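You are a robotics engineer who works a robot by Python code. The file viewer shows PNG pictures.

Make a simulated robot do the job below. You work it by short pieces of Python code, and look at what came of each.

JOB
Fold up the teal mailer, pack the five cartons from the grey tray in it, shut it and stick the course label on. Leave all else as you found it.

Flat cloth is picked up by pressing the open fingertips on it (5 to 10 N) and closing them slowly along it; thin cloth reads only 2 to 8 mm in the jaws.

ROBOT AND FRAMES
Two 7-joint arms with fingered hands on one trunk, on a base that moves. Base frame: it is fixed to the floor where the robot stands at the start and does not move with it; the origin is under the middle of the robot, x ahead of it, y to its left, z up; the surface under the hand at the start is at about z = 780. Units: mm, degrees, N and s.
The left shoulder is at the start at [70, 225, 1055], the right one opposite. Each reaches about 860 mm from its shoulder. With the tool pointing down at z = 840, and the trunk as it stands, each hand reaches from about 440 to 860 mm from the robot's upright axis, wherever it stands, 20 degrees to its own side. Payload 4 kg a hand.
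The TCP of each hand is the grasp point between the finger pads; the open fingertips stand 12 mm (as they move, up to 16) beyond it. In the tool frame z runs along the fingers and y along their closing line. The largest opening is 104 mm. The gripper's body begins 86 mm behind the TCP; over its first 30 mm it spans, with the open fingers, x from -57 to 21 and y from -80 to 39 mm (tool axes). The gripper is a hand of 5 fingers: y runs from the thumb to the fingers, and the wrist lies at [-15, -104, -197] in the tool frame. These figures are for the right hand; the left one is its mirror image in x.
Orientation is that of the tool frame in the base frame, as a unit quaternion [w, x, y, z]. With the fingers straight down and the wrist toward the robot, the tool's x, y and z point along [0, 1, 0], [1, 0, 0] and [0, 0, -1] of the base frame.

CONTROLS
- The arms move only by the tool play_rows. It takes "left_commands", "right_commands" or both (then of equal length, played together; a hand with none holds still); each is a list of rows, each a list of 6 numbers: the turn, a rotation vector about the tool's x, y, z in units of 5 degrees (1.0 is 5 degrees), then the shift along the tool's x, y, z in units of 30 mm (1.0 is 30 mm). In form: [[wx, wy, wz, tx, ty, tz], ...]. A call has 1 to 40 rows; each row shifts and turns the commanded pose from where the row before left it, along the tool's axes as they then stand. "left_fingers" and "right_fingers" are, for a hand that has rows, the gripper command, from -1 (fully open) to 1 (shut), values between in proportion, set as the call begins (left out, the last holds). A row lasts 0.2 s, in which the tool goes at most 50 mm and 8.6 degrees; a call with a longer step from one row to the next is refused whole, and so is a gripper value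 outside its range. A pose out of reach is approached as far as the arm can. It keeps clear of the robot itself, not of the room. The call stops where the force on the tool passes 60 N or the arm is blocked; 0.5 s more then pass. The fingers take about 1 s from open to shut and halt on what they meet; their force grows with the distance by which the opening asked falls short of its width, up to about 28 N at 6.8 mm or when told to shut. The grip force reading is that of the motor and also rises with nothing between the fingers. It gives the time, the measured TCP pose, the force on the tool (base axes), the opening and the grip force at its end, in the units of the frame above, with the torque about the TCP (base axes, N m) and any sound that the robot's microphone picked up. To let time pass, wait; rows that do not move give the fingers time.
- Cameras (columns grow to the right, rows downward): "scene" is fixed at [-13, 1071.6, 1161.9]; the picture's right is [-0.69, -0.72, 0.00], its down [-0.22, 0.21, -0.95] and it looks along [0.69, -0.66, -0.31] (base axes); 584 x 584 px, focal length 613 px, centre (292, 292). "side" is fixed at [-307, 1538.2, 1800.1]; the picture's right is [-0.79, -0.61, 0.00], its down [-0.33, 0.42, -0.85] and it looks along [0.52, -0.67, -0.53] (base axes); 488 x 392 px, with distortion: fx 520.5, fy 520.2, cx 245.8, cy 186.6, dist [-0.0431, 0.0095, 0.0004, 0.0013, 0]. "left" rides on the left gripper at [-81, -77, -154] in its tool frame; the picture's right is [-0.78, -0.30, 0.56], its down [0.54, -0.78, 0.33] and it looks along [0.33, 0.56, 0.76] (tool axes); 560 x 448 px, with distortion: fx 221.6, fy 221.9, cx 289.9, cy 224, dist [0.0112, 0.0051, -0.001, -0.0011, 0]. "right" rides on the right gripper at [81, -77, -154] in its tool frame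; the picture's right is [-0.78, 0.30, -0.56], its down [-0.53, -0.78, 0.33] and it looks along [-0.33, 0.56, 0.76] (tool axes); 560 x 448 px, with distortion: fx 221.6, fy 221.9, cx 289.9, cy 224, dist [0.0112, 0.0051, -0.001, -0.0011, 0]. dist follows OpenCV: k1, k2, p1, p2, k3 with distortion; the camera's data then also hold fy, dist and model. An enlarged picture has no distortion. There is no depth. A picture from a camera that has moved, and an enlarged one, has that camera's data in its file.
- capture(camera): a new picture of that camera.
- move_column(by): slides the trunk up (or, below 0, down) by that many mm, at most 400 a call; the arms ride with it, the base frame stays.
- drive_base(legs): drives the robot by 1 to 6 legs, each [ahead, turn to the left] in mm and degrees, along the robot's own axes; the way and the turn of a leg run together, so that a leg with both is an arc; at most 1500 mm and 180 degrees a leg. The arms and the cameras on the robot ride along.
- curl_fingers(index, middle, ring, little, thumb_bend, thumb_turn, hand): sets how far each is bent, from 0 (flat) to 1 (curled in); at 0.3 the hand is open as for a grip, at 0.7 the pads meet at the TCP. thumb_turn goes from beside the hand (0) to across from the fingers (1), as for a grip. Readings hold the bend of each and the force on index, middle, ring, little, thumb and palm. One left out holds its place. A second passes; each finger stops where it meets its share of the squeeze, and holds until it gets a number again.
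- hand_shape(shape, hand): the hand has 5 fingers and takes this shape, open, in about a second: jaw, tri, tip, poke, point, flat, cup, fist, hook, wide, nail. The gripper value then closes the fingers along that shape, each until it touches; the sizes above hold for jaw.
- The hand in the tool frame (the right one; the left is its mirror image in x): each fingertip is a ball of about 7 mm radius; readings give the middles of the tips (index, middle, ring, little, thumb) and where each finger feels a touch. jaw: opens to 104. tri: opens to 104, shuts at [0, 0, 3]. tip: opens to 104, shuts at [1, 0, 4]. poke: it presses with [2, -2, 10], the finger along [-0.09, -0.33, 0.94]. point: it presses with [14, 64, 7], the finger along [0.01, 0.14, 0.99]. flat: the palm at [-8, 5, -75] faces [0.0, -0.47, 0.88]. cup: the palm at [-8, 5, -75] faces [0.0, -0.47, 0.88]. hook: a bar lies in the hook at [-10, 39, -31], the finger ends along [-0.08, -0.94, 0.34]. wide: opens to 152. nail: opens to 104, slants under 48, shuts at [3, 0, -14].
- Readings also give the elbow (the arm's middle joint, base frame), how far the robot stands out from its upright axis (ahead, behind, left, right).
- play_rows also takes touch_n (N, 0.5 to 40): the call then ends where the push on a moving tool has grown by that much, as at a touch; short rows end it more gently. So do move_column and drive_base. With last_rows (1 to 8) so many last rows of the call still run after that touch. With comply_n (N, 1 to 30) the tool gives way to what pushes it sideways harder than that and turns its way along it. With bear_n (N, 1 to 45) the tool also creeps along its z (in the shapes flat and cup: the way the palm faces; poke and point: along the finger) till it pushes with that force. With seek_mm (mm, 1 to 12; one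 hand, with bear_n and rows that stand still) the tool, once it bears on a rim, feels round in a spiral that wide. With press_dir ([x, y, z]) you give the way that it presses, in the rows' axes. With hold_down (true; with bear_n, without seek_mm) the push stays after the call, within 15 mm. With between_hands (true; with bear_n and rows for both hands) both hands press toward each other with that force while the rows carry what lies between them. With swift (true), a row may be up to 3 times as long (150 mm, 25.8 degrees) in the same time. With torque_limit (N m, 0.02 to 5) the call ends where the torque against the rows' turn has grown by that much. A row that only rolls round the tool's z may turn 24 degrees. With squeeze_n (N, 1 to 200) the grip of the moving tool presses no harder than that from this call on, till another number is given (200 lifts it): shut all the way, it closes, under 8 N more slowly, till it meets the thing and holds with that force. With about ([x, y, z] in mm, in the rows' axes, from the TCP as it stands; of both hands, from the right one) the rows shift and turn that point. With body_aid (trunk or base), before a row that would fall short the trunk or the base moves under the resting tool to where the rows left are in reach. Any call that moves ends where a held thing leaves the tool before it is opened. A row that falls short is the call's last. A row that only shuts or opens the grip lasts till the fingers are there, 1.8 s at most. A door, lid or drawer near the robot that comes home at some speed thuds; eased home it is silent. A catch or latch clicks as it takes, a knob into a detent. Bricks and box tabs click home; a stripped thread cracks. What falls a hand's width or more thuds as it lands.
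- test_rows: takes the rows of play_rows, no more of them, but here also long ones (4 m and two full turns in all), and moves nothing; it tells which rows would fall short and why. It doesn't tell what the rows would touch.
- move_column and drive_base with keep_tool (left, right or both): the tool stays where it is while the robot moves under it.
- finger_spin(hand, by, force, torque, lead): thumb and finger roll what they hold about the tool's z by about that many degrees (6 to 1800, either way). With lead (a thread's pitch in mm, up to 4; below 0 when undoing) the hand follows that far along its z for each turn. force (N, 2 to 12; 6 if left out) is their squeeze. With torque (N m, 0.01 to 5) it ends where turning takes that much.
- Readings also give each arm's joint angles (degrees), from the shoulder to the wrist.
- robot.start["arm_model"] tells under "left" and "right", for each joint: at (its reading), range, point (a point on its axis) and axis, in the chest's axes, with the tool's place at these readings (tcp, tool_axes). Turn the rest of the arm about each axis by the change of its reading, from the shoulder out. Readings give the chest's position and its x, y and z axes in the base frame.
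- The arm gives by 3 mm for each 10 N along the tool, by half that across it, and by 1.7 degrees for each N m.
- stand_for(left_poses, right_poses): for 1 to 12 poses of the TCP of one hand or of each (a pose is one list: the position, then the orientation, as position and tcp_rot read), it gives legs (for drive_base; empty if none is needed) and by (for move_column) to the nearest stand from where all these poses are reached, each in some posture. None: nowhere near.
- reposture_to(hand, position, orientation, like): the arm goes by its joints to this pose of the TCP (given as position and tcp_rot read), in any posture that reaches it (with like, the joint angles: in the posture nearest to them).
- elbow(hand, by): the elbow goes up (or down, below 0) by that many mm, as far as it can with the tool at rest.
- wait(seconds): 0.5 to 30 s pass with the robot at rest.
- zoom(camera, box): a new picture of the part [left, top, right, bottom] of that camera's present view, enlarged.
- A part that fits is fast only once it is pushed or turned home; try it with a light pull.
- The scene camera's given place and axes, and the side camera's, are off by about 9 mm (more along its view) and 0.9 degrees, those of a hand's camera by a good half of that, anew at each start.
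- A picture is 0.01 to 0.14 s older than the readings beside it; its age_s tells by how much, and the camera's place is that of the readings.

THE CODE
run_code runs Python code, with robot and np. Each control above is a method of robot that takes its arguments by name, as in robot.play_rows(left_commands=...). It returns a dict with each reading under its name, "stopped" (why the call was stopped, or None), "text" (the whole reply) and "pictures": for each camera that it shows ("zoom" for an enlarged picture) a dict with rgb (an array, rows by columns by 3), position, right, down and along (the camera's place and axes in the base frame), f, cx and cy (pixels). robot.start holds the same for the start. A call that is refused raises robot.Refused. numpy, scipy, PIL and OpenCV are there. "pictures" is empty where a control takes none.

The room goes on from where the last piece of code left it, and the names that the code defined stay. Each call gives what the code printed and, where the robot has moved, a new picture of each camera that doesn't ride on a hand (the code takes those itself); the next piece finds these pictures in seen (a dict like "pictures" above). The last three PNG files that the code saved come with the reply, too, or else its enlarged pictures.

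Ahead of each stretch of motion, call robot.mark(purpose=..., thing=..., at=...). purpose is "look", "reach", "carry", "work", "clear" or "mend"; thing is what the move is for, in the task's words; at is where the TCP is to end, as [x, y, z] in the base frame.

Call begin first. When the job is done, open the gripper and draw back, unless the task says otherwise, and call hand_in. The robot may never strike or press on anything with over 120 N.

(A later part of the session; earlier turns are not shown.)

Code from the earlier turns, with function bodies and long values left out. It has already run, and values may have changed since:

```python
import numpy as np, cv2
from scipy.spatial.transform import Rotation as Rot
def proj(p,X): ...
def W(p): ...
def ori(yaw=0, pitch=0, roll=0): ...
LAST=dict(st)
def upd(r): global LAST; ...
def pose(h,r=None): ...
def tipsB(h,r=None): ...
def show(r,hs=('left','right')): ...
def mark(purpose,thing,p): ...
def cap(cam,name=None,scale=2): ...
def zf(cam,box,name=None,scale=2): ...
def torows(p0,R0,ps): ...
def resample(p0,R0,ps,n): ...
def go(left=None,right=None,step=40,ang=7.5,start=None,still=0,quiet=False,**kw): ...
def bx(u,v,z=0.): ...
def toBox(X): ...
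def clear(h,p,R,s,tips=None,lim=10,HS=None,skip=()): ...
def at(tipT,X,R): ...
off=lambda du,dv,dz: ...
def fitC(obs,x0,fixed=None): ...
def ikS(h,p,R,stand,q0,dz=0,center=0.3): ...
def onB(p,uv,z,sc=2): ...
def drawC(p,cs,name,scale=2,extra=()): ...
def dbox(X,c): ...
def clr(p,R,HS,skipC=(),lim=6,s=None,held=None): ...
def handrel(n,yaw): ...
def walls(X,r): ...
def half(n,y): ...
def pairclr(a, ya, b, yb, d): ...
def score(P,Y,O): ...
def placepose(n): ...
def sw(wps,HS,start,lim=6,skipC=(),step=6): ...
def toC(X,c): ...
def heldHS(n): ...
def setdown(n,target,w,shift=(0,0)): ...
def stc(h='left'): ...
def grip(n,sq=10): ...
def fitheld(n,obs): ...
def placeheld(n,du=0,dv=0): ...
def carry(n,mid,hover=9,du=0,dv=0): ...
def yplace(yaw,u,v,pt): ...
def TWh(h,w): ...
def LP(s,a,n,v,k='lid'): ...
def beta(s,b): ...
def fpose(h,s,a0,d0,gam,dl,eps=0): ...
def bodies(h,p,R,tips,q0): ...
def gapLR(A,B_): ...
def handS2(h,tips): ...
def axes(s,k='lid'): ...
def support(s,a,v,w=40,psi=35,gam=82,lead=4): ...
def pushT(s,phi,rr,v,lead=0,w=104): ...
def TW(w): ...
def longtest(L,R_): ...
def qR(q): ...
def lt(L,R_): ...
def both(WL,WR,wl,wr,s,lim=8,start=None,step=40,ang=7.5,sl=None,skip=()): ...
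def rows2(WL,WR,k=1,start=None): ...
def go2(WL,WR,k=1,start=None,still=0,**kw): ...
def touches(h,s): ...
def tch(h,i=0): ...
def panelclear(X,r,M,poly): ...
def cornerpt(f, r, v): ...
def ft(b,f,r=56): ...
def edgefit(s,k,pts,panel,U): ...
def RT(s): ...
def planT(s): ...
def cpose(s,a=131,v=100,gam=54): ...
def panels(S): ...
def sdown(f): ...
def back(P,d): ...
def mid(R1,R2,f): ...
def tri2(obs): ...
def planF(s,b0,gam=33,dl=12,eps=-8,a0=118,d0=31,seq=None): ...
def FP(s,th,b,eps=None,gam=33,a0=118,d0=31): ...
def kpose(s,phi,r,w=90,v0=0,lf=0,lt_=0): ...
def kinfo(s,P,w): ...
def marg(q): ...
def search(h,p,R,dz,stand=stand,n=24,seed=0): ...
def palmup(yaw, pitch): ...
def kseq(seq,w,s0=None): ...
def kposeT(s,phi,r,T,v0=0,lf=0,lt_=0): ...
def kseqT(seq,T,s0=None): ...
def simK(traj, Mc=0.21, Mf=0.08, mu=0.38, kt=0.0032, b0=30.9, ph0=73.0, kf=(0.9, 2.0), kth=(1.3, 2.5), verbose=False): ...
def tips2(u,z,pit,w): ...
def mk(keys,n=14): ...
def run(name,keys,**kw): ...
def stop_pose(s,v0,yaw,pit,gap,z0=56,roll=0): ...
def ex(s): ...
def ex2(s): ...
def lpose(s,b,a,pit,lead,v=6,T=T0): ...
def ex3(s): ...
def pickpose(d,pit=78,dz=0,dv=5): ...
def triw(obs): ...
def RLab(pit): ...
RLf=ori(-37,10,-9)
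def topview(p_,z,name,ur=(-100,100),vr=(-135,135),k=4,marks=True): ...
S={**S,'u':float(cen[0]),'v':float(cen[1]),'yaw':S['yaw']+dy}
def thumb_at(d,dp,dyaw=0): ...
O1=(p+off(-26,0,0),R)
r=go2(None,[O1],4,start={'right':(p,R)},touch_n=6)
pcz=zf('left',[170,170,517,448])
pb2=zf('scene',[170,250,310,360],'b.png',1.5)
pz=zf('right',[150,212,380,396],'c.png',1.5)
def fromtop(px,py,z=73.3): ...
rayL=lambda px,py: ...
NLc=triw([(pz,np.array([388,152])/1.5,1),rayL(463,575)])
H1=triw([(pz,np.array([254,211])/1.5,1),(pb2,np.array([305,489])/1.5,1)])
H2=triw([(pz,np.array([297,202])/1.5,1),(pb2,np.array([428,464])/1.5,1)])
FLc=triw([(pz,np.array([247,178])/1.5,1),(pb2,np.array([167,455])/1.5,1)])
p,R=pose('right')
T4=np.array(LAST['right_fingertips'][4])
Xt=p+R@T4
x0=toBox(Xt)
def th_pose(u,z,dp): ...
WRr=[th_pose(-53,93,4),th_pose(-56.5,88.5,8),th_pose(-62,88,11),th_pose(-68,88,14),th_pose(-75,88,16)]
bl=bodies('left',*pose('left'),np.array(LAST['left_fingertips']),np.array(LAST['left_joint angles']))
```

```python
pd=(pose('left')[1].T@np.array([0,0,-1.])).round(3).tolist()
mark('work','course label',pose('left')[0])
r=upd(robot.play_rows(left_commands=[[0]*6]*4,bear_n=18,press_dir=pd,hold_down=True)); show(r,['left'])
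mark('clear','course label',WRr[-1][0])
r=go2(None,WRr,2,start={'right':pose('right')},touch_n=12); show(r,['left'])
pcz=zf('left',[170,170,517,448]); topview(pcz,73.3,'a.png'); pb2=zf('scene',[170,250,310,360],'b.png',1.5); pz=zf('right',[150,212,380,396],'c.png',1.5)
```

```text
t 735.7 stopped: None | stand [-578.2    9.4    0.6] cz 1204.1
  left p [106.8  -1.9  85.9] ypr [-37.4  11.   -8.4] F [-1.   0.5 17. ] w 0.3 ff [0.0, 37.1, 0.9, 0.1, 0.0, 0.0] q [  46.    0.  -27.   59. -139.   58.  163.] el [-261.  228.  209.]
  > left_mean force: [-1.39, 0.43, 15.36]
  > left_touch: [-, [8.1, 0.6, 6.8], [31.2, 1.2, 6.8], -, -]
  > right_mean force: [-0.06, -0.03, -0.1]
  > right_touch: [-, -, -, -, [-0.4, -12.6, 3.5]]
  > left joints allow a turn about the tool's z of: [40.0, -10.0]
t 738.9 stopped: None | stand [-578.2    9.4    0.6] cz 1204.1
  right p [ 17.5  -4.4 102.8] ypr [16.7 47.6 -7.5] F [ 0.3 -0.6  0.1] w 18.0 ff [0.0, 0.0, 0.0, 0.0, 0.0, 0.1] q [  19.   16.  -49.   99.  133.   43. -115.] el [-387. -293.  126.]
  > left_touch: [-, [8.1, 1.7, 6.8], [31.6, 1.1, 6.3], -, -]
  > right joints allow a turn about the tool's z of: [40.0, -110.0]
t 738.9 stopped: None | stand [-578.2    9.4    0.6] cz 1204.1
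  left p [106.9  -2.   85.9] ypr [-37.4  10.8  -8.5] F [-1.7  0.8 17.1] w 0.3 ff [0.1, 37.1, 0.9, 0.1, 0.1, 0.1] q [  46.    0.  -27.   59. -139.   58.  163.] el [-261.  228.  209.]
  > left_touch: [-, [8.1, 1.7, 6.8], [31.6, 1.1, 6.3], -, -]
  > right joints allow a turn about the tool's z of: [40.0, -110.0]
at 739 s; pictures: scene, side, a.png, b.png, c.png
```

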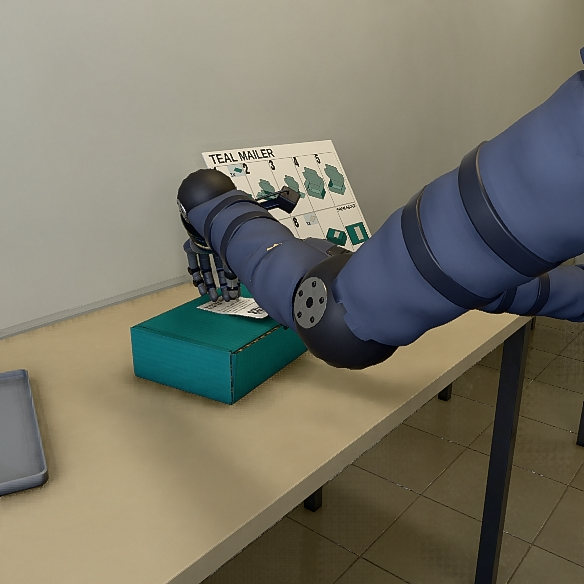

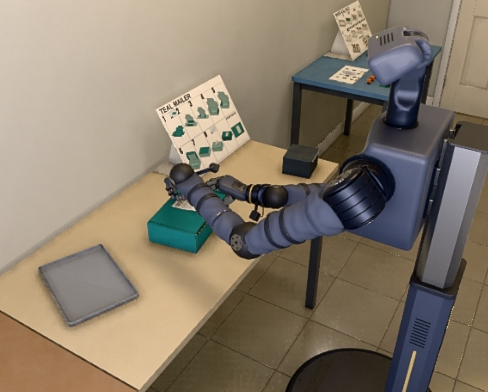

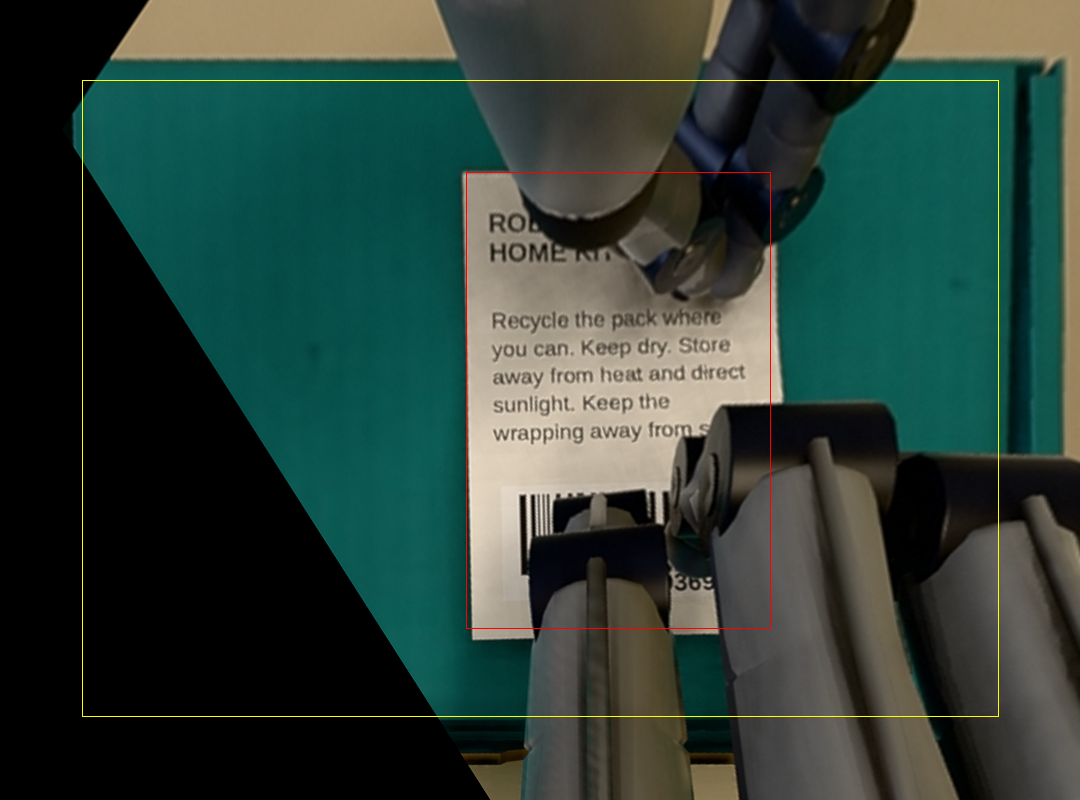

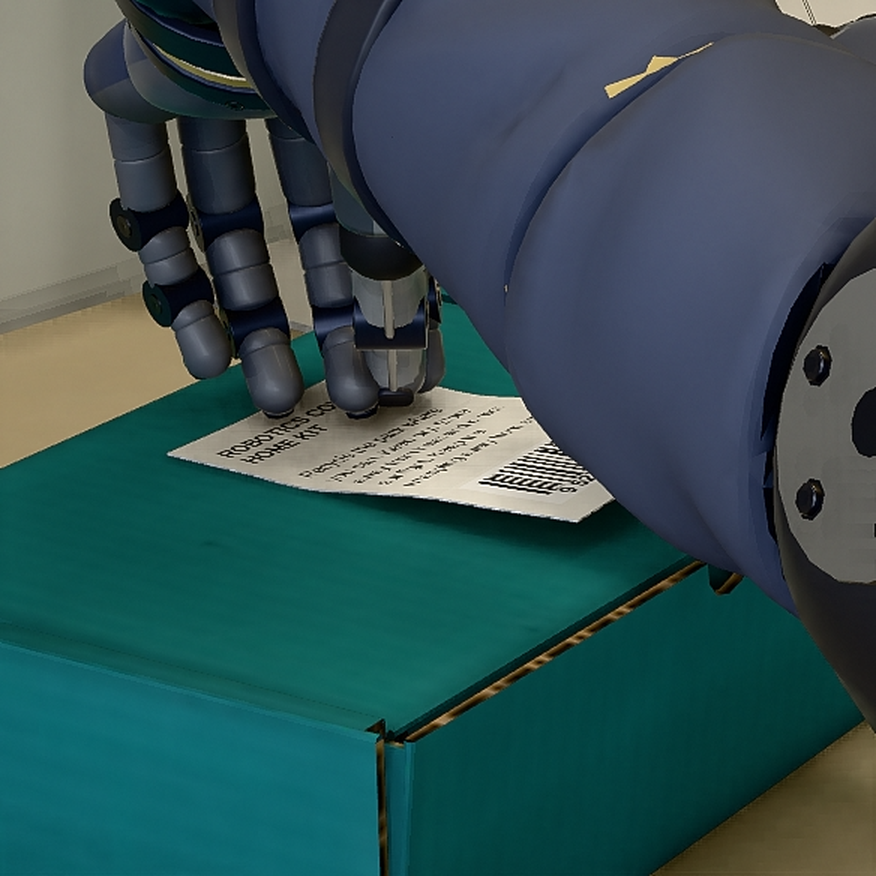

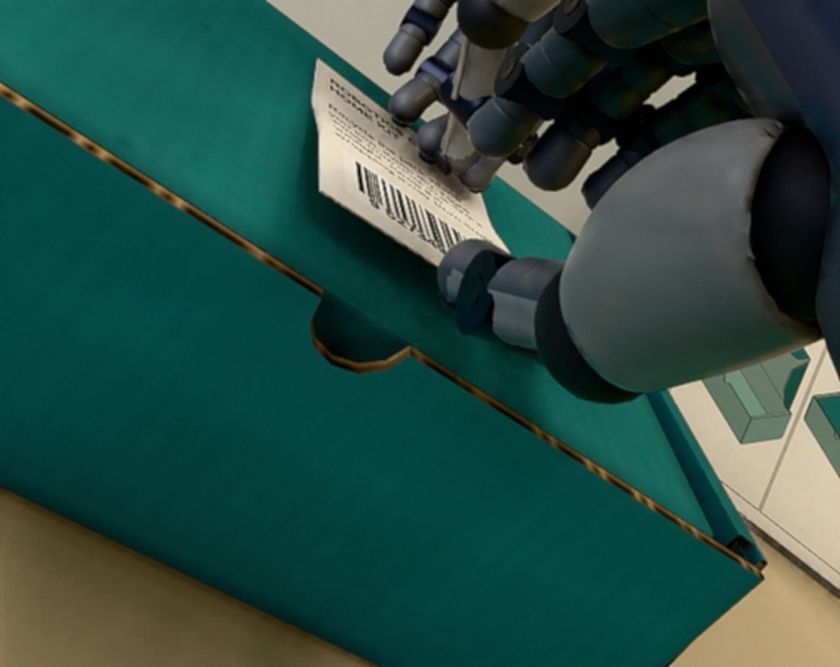

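```python
p,R=pose('right'); pl_,Rl_=pose('left'); Tm=np.array(LAST['left_fingertips'][1])
def Lat(u,v,z): return at(Tm,bx(u,v,z),RLf)
RR1=[(p+off(-30,-25,8),R),(p+off(-50,-95,35),mid(R,ori(8,40),0.5)),(np.array([-45,-190,185.]),ori(8,40))]
WL=[(pl_+[0,0,12],Rl_),Lat(15,-26,99),Lat(-6,-26,97),Lat(-12,-26,91)]
both(WL,RR1,2,20,S,lim=6)
sL=stc('left'); print('cmd left',toBox(sL[0]).round(1),'meas',toBox(pl_).round(1))
mark('work','course label',Lat(-12,-26,81)[0])
r=go2(resample(*sL,WL,8),resample(p,R,RR1,8),1,start={'left':sL,'right':(p,R)})
if r is not None:
    pb2=zf('scene',[170,250,310,360],'c.png',1.5)
    r=go2([Lat(-12,-26,76)],None,3,start={'left':pose('left')},touch_n=7)
    r=upd(robot.play_rows(left_commands=[[0]*6]*6,bear_n=14,press_dir=pd)); show(r,['left'])
    print([toBox(x).round(1).tolist() for x in tipsB('left')])
    pcz=zf('left',[170,170,517,448]); topview(pcz,73.3,'a.png'); pb2=zf('scene',[170,250,310,360],'b.png',1.5)
```

```text
rows 6 gap (44, 'cam', 'i1', 0.3) q {'left': array([  39.,   -2.,  -22.,   73., -147.,   66.,  167.]), 'right': array([ 49.,  65., -79., 130., 160.,  57., -88.])}
  left {'tT>lid': (3.8, 0.3), 'mT>lid': (5.1, 0.3)}
  right {}
cmd left [ 22.4 -30.4  71.4] meas [ 24.1 -30.4  85.9]
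t 741.6 stopped: None | stand [-578.2    9.4    0.6] cz 1204.8
  left p [64.  -8.3 95.8] ypr [-36.9   9.2  -9.8] F [ 0.4  0.2 -0.4] w 0.3 ff [0.1, 0.2, 0.1, 0.1, 0.0, 0.0] q [  41.    3.  -28.   74. -143.   64.  172.] el [-285.  238.  184.]
  right p [ -43.9 -189.2  183.8] ypr [ 8.1 39.9 -0. ] F [-0.4  0.5 -0.4] w 18.0 ff [0.0, 0.0, 0.0, 0.0, 0.0, 0.0] q [  25.   59.  -50.  130.  164.   53. -103.] el [-421. -490.  268.]
  > left joints allow a turn about the tool's z of: [60.0, -10.0]
  > right joints allow a turn about the tool's z of: [110.0, -290.0]
t 742.6 stopped: None | stand [-578.2    9.4    0.6] cz 1204.8
  left p [64.2 -9.7 85. ] ypr [-37.   10.2  -9.1] F [0.2 0.5 6.5] w 0.3 ff [0.0, 0.1, 0.3, 0.0, 0.0, 0.0] q [  40.    3.  -28.   73. -143.   62.  170.] el [-286.  244.  184.]
  > left joints allow a turn about the tool's z of: [60.0, -10.0]
t 744.0 stopped: None | stand [-578.2    9.4    0.6] cz 1205.2
  left p [64.2 -9.9 84.6] ypr [-37.1  10.6  -8.5] F [-0.4 -0.3 14.2] w 0.3 ff [0.1, 31.8, 0.4, 0.0, 0.0, 0.1] q [  39.    2.  -28.   73. -143.   61.  170.] el [-292.  241.  181.]
  > left_mean force: [0.01, 0.14, 11.76]
  > left_touch: [-, [8.6, 1.8, 6.7], [31.4, 1.1, 6.9], -, -]
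  > right_mean force: [0.08, 0.43, 0.04]
  > left joints allow a turn about the tool's z of: [60.0, -10.0]
[[-18.0, -42.7, 83.9], [-11.4, -27.3, 80.7], [3.0, -16.6, 81.9], [15.7, -5.7, 90.3], [-18.3, -34.8, 84.4]]
at 744 s; pictures: scene, side, c.png, a.png, b.png
```

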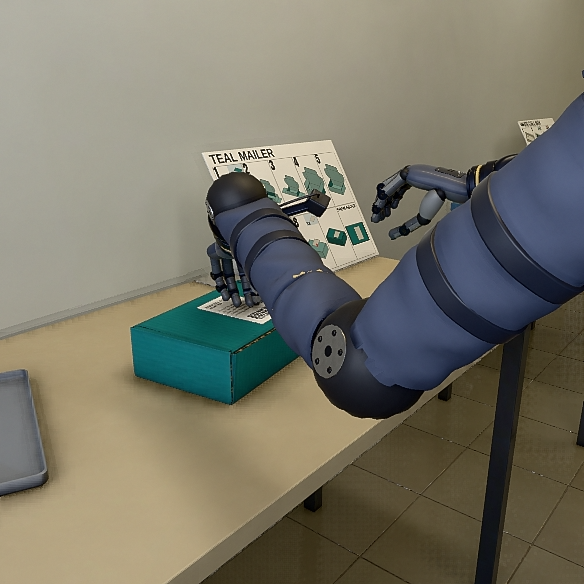

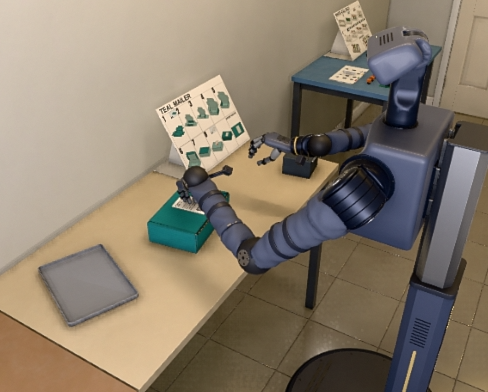

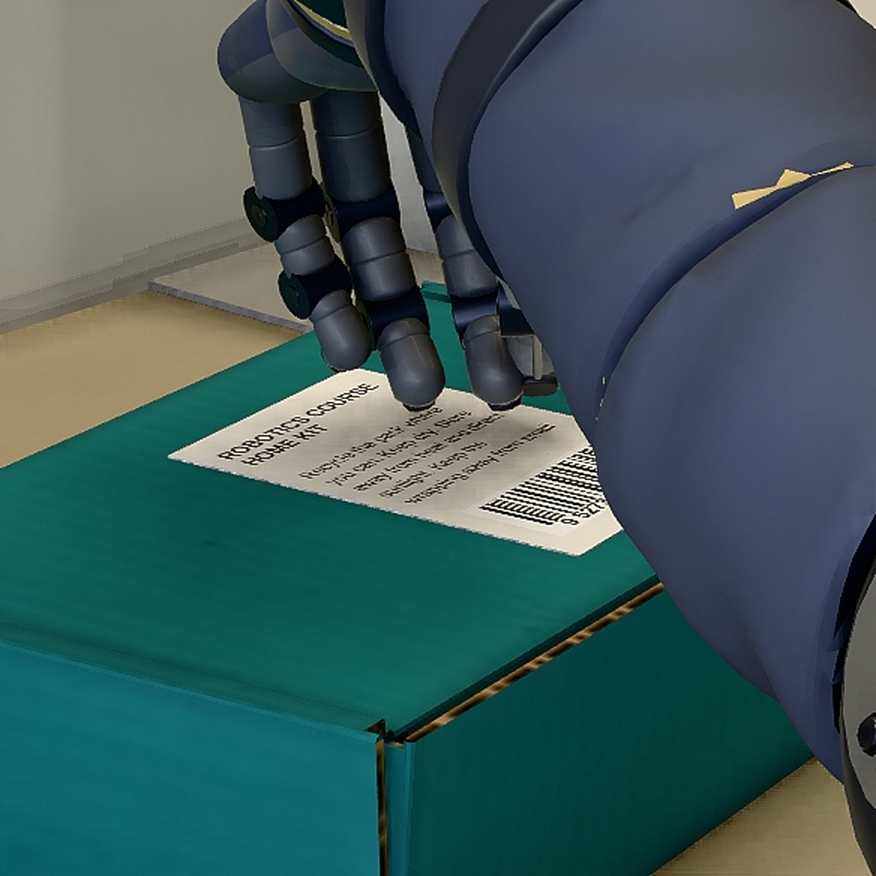

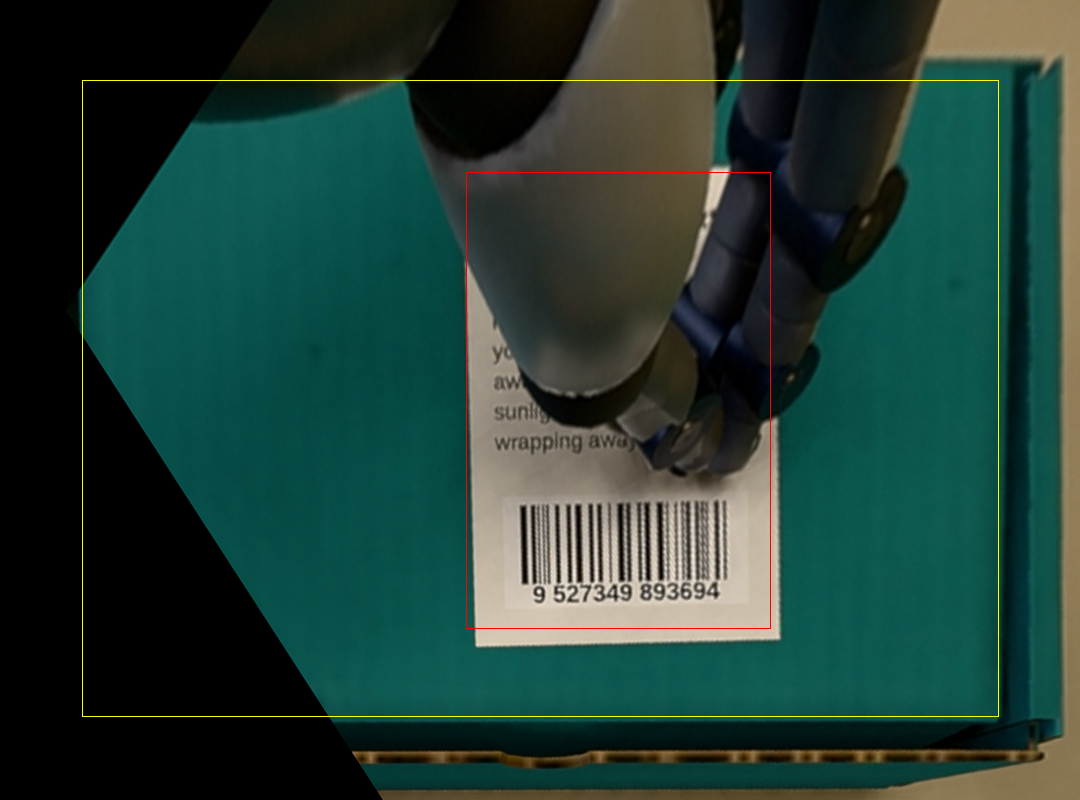

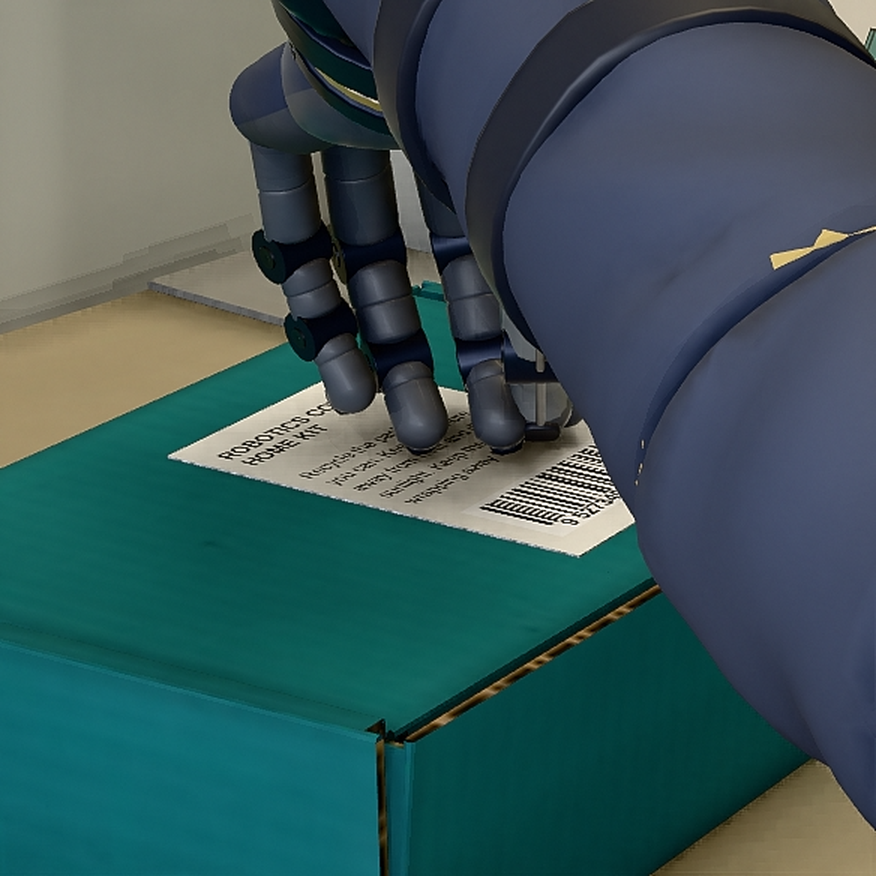

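```python
pl_,Rl_=pose('left'); Tm=np.array(LAST['left_fingertips'][1]); x0=toBox(pl_+Rl_@Tm); print(x0)
Rw=ori(-50,10,-4.5); zt=lambda u:x0[2]+1.2+(u-x0[0])*0.026
def Lw(u,v,R=Rw,dz=0): return at(Tm,bx(u,v,zt(u)+dz),R)
w1=[Lw(-22,-27,mid(Rl_,Rw,.35)),Lw(-33,-26,mid(Rl_,Rw,.7)),Lw(-42,-22),Lw(-45,-12),Lw(-44,-1),Lw(-38,5)]
w2=resample(*w1[-1],[Lw(32,6)],6)+[Lw(38,0)]+resample(*Lw(38,0),[Lw(38,-37)],3)+[Lw(32,-43)]+resample(*Lw(32,-43),[Lw(-46,-45)],7)
print(robot.test_rows(left_commands=torows(pl_,Rl_,w1+w2))['text'].split('\nleft fing')[0])
pd=(Rl_.T@np.array([0,0,-1.])).round(3).tolist()
mark('work','course label',w1[-1][0])
r=go2(w1,None,1,start={'left':(pl_,Rl_)},bear_n=7,press_dir=pd)
print([toBox(x).round(1).tolist() for x in tipsB('left')])
pcz=zf('left',[170,170,517,448]); topview(pcz,73.3,'a.png'); pb2=zf('scene',[170,250,310,360],'b.png',1.5)
```

```text
[-11.4 -27.3  80.7]
every row is in reach
t 745.6 stopped: None | stand [-578.2    9.4    0.6] cz 1203.7
  left p [30.3 18.1 83.7] ypr [-49.8   9.6  -5. ] F [-0.9 -2.2  7.3] w 0.3 ff [0.0, 0.0, 0.0, 0.0, 0.0, 0.1] q [  37.    9.  -29.   80. -134.   67.  158.] el [-302.  273.  177.]
  > left joints allow a turn about the tool's z of: [70.0, -20.0]
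[[-49.5, -9.8, 82.5], [-40.5, 3.6, 79.9], [-23.5, 11.4, 82.5], [-9.2, 19.0, 91.9], [-48.2, -2.0, 83.3]]
at 746 s; pictures: scene, side, a.png, b.png
```

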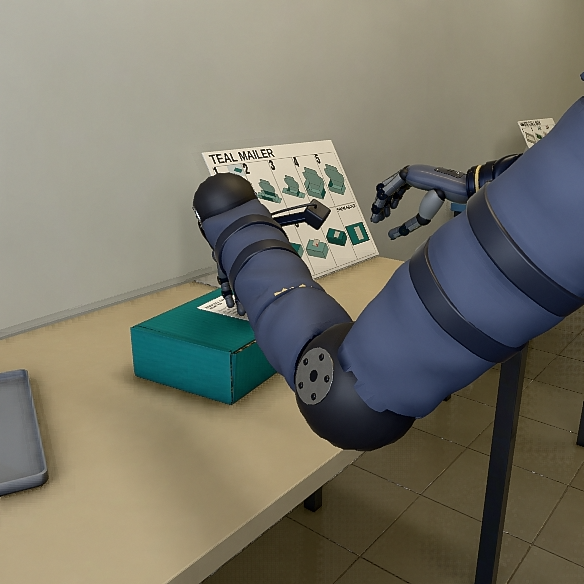

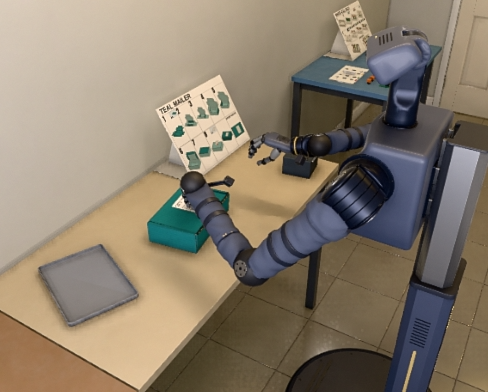

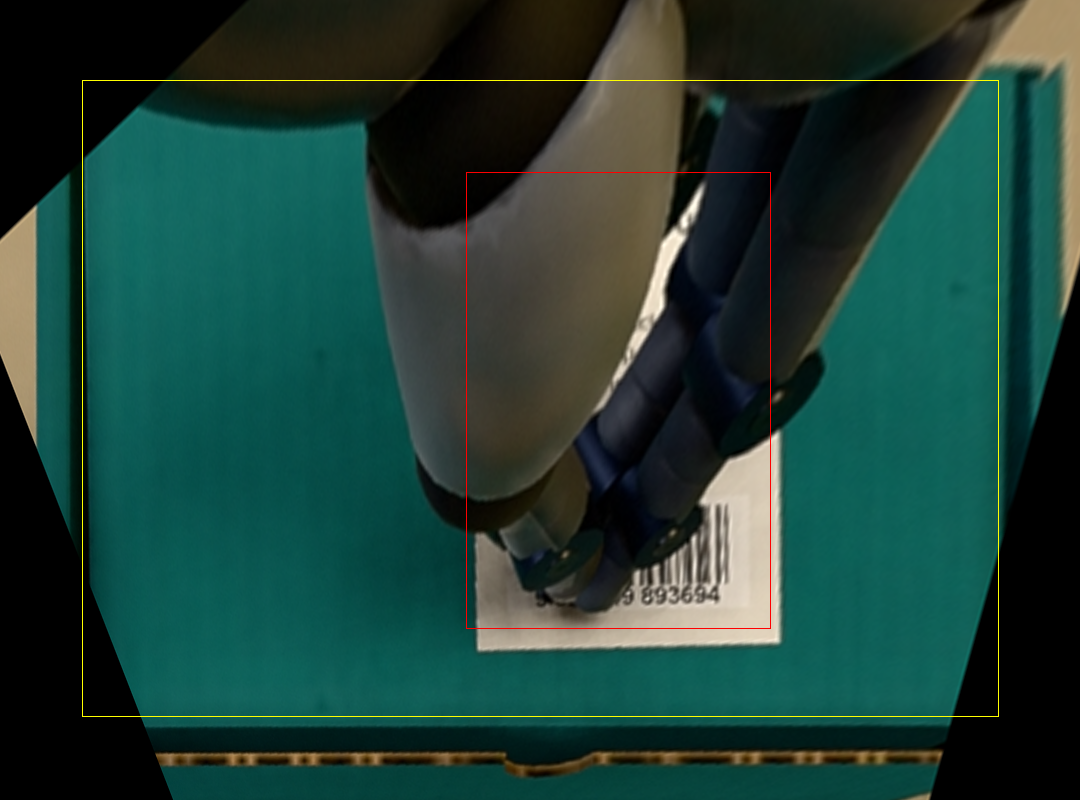

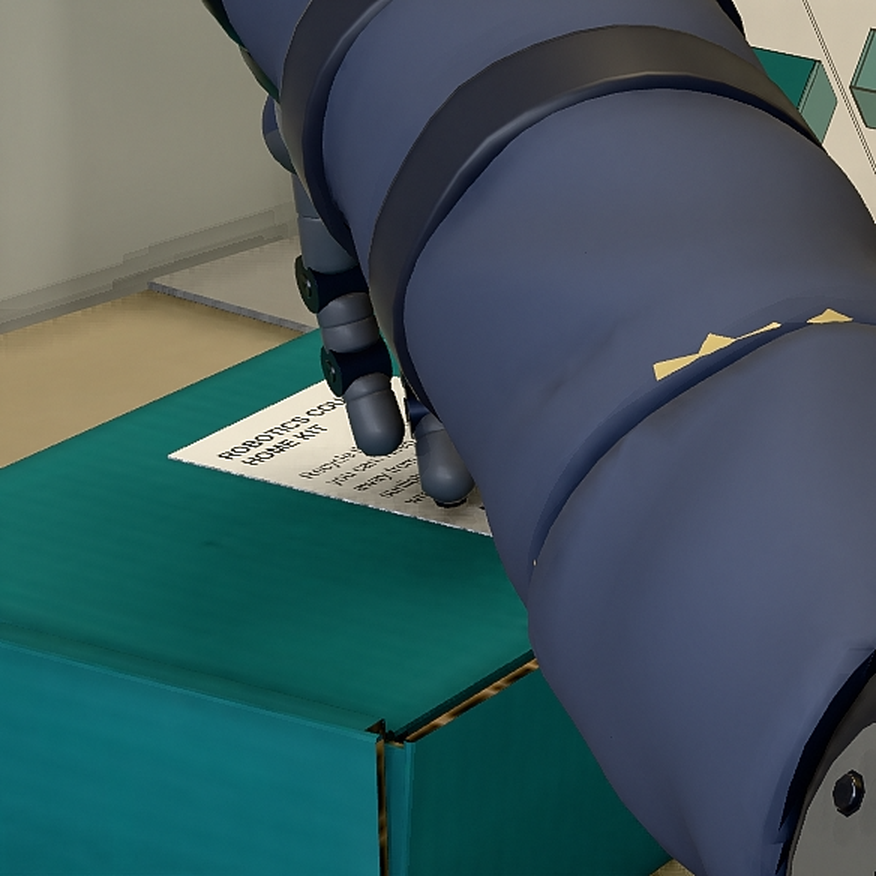

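```python
import inspect
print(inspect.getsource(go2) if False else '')
print(w1[-1]); 
for w in w2: print(w)
print(pd)
print(pose('left')); print(pose('right'))
print(S)
zf('scene',[115,255,335,410],'a.png',1)
zf('side',[95,130,245,270],'b.png',1)
```

```text
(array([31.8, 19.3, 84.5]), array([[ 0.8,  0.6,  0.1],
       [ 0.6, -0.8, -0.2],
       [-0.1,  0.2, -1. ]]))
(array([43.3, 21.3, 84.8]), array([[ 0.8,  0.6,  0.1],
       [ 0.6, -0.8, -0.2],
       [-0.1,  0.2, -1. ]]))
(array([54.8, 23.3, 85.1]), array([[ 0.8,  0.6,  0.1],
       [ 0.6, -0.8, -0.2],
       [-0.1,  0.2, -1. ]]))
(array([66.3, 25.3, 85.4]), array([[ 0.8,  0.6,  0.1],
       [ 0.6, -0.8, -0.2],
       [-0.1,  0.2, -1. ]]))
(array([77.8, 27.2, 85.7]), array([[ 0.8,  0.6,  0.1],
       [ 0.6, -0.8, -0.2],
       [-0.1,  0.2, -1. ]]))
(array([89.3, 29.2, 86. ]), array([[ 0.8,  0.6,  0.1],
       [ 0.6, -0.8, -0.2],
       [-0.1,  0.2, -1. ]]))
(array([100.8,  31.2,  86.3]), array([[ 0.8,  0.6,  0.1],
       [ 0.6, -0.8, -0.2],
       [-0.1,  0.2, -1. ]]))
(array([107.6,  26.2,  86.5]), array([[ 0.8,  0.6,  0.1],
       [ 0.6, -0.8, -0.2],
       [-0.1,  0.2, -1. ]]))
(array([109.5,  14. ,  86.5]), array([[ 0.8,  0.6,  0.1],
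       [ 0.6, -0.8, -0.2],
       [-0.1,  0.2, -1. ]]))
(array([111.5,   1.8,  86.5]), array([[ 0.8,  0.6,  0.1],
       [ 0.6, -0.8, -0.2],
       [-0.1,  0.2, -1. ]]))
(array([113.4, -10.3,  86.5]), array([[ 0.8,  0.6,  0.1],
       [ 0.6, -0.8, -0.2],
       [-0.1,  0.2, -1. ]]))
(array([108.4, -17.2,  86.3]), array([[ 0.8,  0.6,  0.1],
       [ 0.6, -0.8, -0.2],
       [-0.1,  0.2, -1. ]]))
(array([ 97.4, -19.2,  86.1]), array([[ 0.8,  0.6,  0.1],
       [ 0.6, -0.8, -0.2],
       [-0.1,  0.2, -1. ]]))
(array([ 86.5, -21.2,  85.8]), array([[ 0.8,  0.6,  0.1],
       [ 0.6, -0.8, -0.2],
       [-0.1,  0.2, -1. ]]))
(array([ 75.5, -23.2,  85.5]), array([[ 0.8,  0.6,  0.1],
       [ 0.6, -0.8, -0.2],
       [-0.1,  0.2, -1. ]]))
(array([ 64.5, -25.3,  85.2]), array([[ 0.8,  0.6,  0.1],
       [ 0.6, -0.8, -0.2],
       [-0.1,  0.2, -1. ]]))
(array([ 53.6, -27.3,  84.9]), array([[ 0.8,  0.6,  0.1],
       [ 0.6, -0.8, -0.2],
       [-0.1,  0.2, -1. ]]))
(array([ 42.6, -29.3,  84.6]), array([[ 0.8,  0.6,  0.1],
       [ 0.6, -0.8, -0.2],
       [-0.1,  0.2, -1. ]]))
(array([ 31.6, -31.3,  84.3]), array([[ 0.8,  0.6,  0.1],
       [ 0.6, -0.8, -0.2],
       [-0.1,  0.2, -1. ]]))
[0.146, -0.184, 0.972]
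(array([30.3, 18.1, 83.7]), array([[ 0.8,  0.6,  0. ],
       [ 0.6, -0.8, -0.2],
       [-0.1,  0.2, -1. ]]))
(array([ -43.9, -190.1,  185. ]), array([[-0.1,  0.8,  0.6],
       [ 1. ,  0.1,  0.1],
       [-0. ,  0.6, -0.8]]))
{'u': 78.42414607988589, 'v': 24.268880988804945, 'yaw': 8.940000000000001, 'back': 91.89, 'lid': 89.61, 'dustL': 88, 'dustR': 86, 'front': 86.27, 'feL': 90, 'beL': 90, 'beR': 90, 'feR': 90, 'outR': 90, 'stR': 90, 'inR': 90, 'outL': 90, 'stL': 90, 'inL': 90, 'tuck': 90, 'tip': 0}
at 746 s; pictures: a.png, b.png
```

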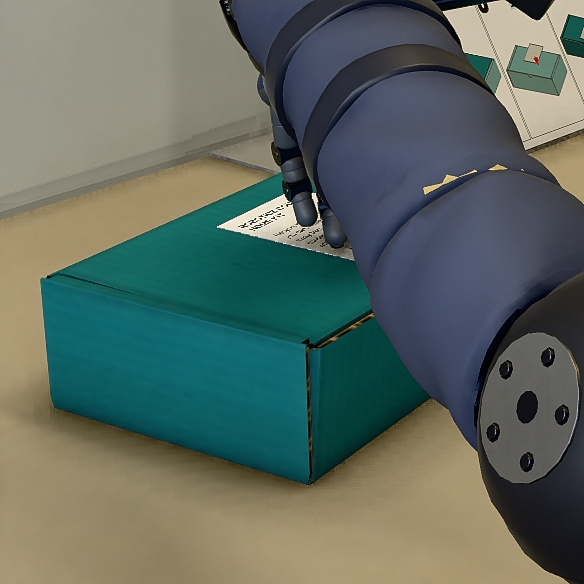

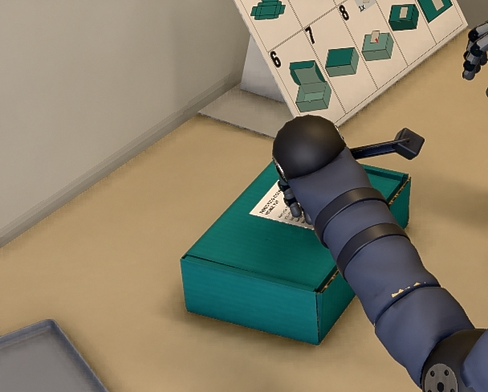

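```python
mark('work','course label',w2[-1][0])
r=go2(w2,None,1,start={'left':w1[-1]},bear_n=7,press_dir=pd)
print(r['text'] if isinstance(r,dict) else r)
print(pose('left'))
zf('scene',[115,255,335,410],'a.png',1)
zf('side',[95,130,245,270],'b.png',1)
```

```text
t 749.7 stopped: None | stand [-578.2    9.4    0.6] cz 1204.0
  left p [ 32.6 -29.4  82.8] ypr [-49.8  10.1  -4.4] F [2.3 1.3 8.4] w 0.3 ff [0.0, 0.1, 0.1, 0.0, 0.0, 0.0] q [  39.    4.  -33.   76. -138.   64.  162.] el [-290.  246.  178.]
  > left joints allow a turn about the tool's z of: [70.0, -10.0]
time: 749.7
left_position: [631.8, 492.6, 862.3]
left_tcp_rot: [0.096, 0.913, 0.397, 0.0]
left_wrist_force: [2.1, 1.6, 8.4]
left_torque: [0.04, -0.07, -0.01]
left_gripper_width: 0.3
left_grasp_force: 27.5
left_shape: jaw
left_bend: [0.68, 0.72, 0.71, 0.71, 0.7, 1.0]
left_finger forces: [0.0, 0.1, 0.1, 0.0, 0.0, 0.0]
left_fingertips: [[-6.4, 8.7, 3.3], [9.4, 1.9, 2.7], [26.7, 4.2, -0.4], [42.0, 6.7, -10.9], [-1.4, 3.0, 1.0]]
left_joint angles: [39.0, 3.7, -32.7, 76.4, -137.8, 64.3, 161.8]
left_elbow: [277.4, 724.9, 958.0]
right_position: [574.7, 322.7, 963.1]
right_tcp_rot: [0.208, 0.571, 0.747, 0.27]
right_wrist_force: [-0.5, 0.0, -0.1]
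right_torque: [-0.02, 0.07, -0.01]
right_gripper_width: 18.0
right_grasp_force: 0.1
right_shape: jaw
right_bend: [0.62, 0.62, 0.63, 0.62, 0.63, 1.0]
right_finger forces: [0.0, 0.0, 0.0, 0.0, 0.1, 0.0]
right_fingertips: [[6.1, 16.1, 4.6], [-11.1, 17.0, 4.3], [-27.8, 17.1, 0.0], [-43.4, 20.4, -12.1], [-0.3, -17.4, 3.4]]
right_joint angles: [24.8, 59.4, -50.3, 130.4, 163.8, 53.4, -103.5]
right_elbow: [239.8, -21.9, 1047.1]
left joints allow a turn about the tool's z of: [70.0, -10.0]
trunk travel left (down, up): [-699.0, 241.0]
robot x, y, heading: [21.0, 454.2, 7.8]
stands out: [672.0, 270.0, 308.0, 576.0]
chest position: [18.4, 451.0, 1204.0]
chest axes: [[0.9909, 0.1346, 0.0004], [-0.1346, 0.9909, 0.0], [-0.0004, 0.0, 1.0]]
(array([ 32.6, -29.4,  82.8]), array([[ 0.8,  0.6,  0.1],
       [ 0.6, -0.8, -0.2],
       [-0.1,  0.2, -1. ]]))
at 750 s; pictures: scene, side, a.png, b.png
```

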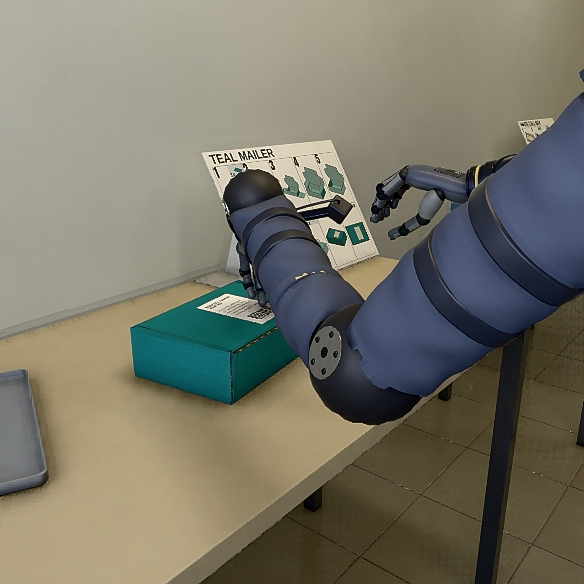

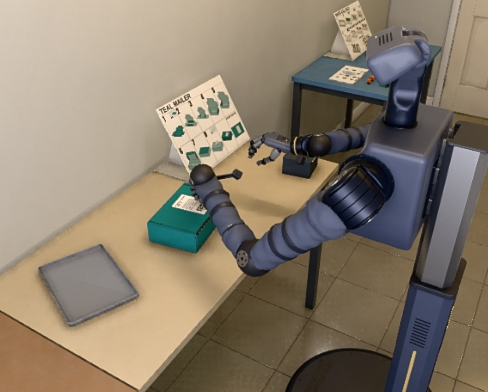

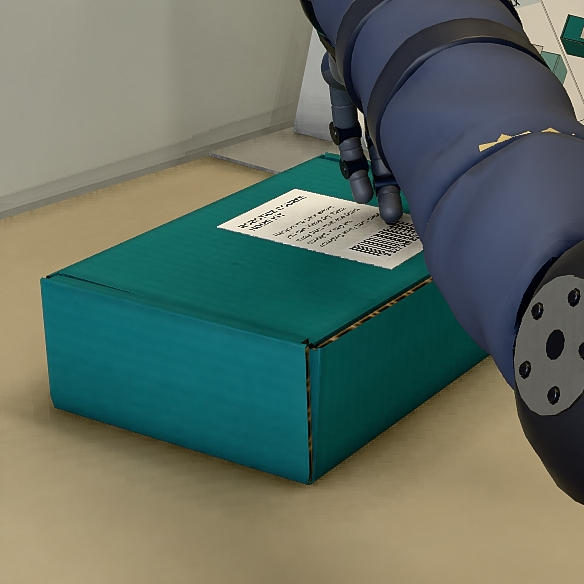

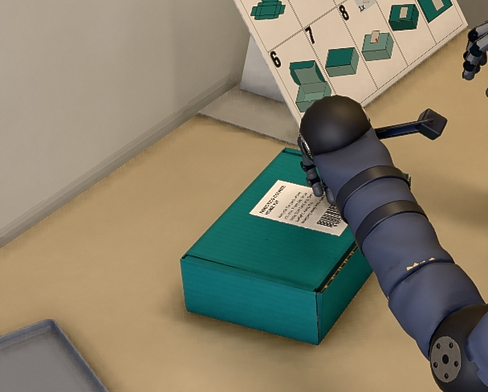

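```python
import inspect
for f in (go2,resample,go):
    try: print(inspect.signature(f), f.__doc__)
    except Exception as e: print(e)
import dis
p0,R0=pose('left')
print(p0)
def rows_for(start,W):
    from scipy.spatial.transform import Rotation as Rr
    rows=[];p,R=start
    for q,Q in W:
        rv=Rr.from_matrix(R.T@Q).as_rotvec(degrees=True)/5
        sh=R.T@(q-p)/30
        rows.append([*map(float,rv),*map(float,sh)]);p,R=q,Q
    return rows
W1=[(p0+np.array([0,0,dz]),R0) for dz in (8,22,42)]
R1=ori(-50,20,-5)
W2=[]
pts=[(25,-15,145),(10,10,163),(-10,40,176),(-30,72,184),(-45,100,188),(-52,115,190)]
for i,q in enumerate(pts):
    W2.append((np.array(q,float),mid(R0,R1,(i+1)/len(pts))))
t=robot.test_rows(left_commands=rows_for((p0,R0),W1+W2))
print(t['text'])
```

```text
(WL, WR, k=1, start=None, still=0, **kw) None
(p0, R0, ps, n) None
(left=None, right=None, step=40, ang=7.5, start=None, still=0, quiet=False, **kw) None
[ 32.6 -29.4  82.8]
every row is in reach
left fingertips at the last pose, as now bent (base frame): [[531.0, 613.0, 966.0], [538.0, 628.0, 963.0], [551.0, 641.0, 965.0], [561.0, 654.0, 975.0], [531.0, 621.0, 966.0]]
at 750 s; pictures: scene, side
```

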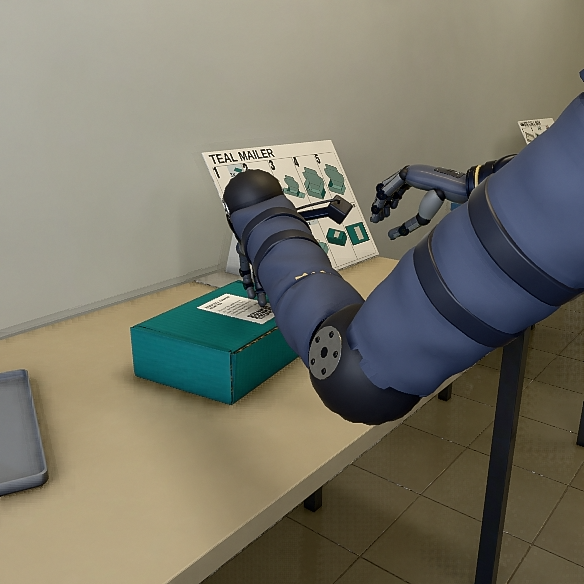

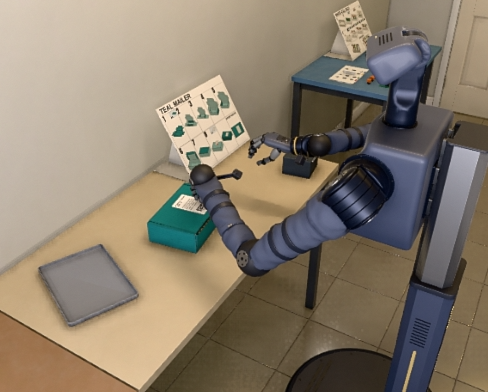

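```python
mark('clear','course label',W1[-1][0])
r=robot.play_rows(left_commands=rows_for((p0,R0),W1))
print(r['stopped'], r['left_wrist_force'], pose('left')[0])
cap('left','a.png',2)
cap('right','b.png',2)
zf('side',[95,130,245,270],'c.png',2)
```

```text
None [0.8, 0.7, 0.4] [ 32.6 -29.4  82.8]
at 751 s; pictures: scene, side, a.png, b.png, c.png
```

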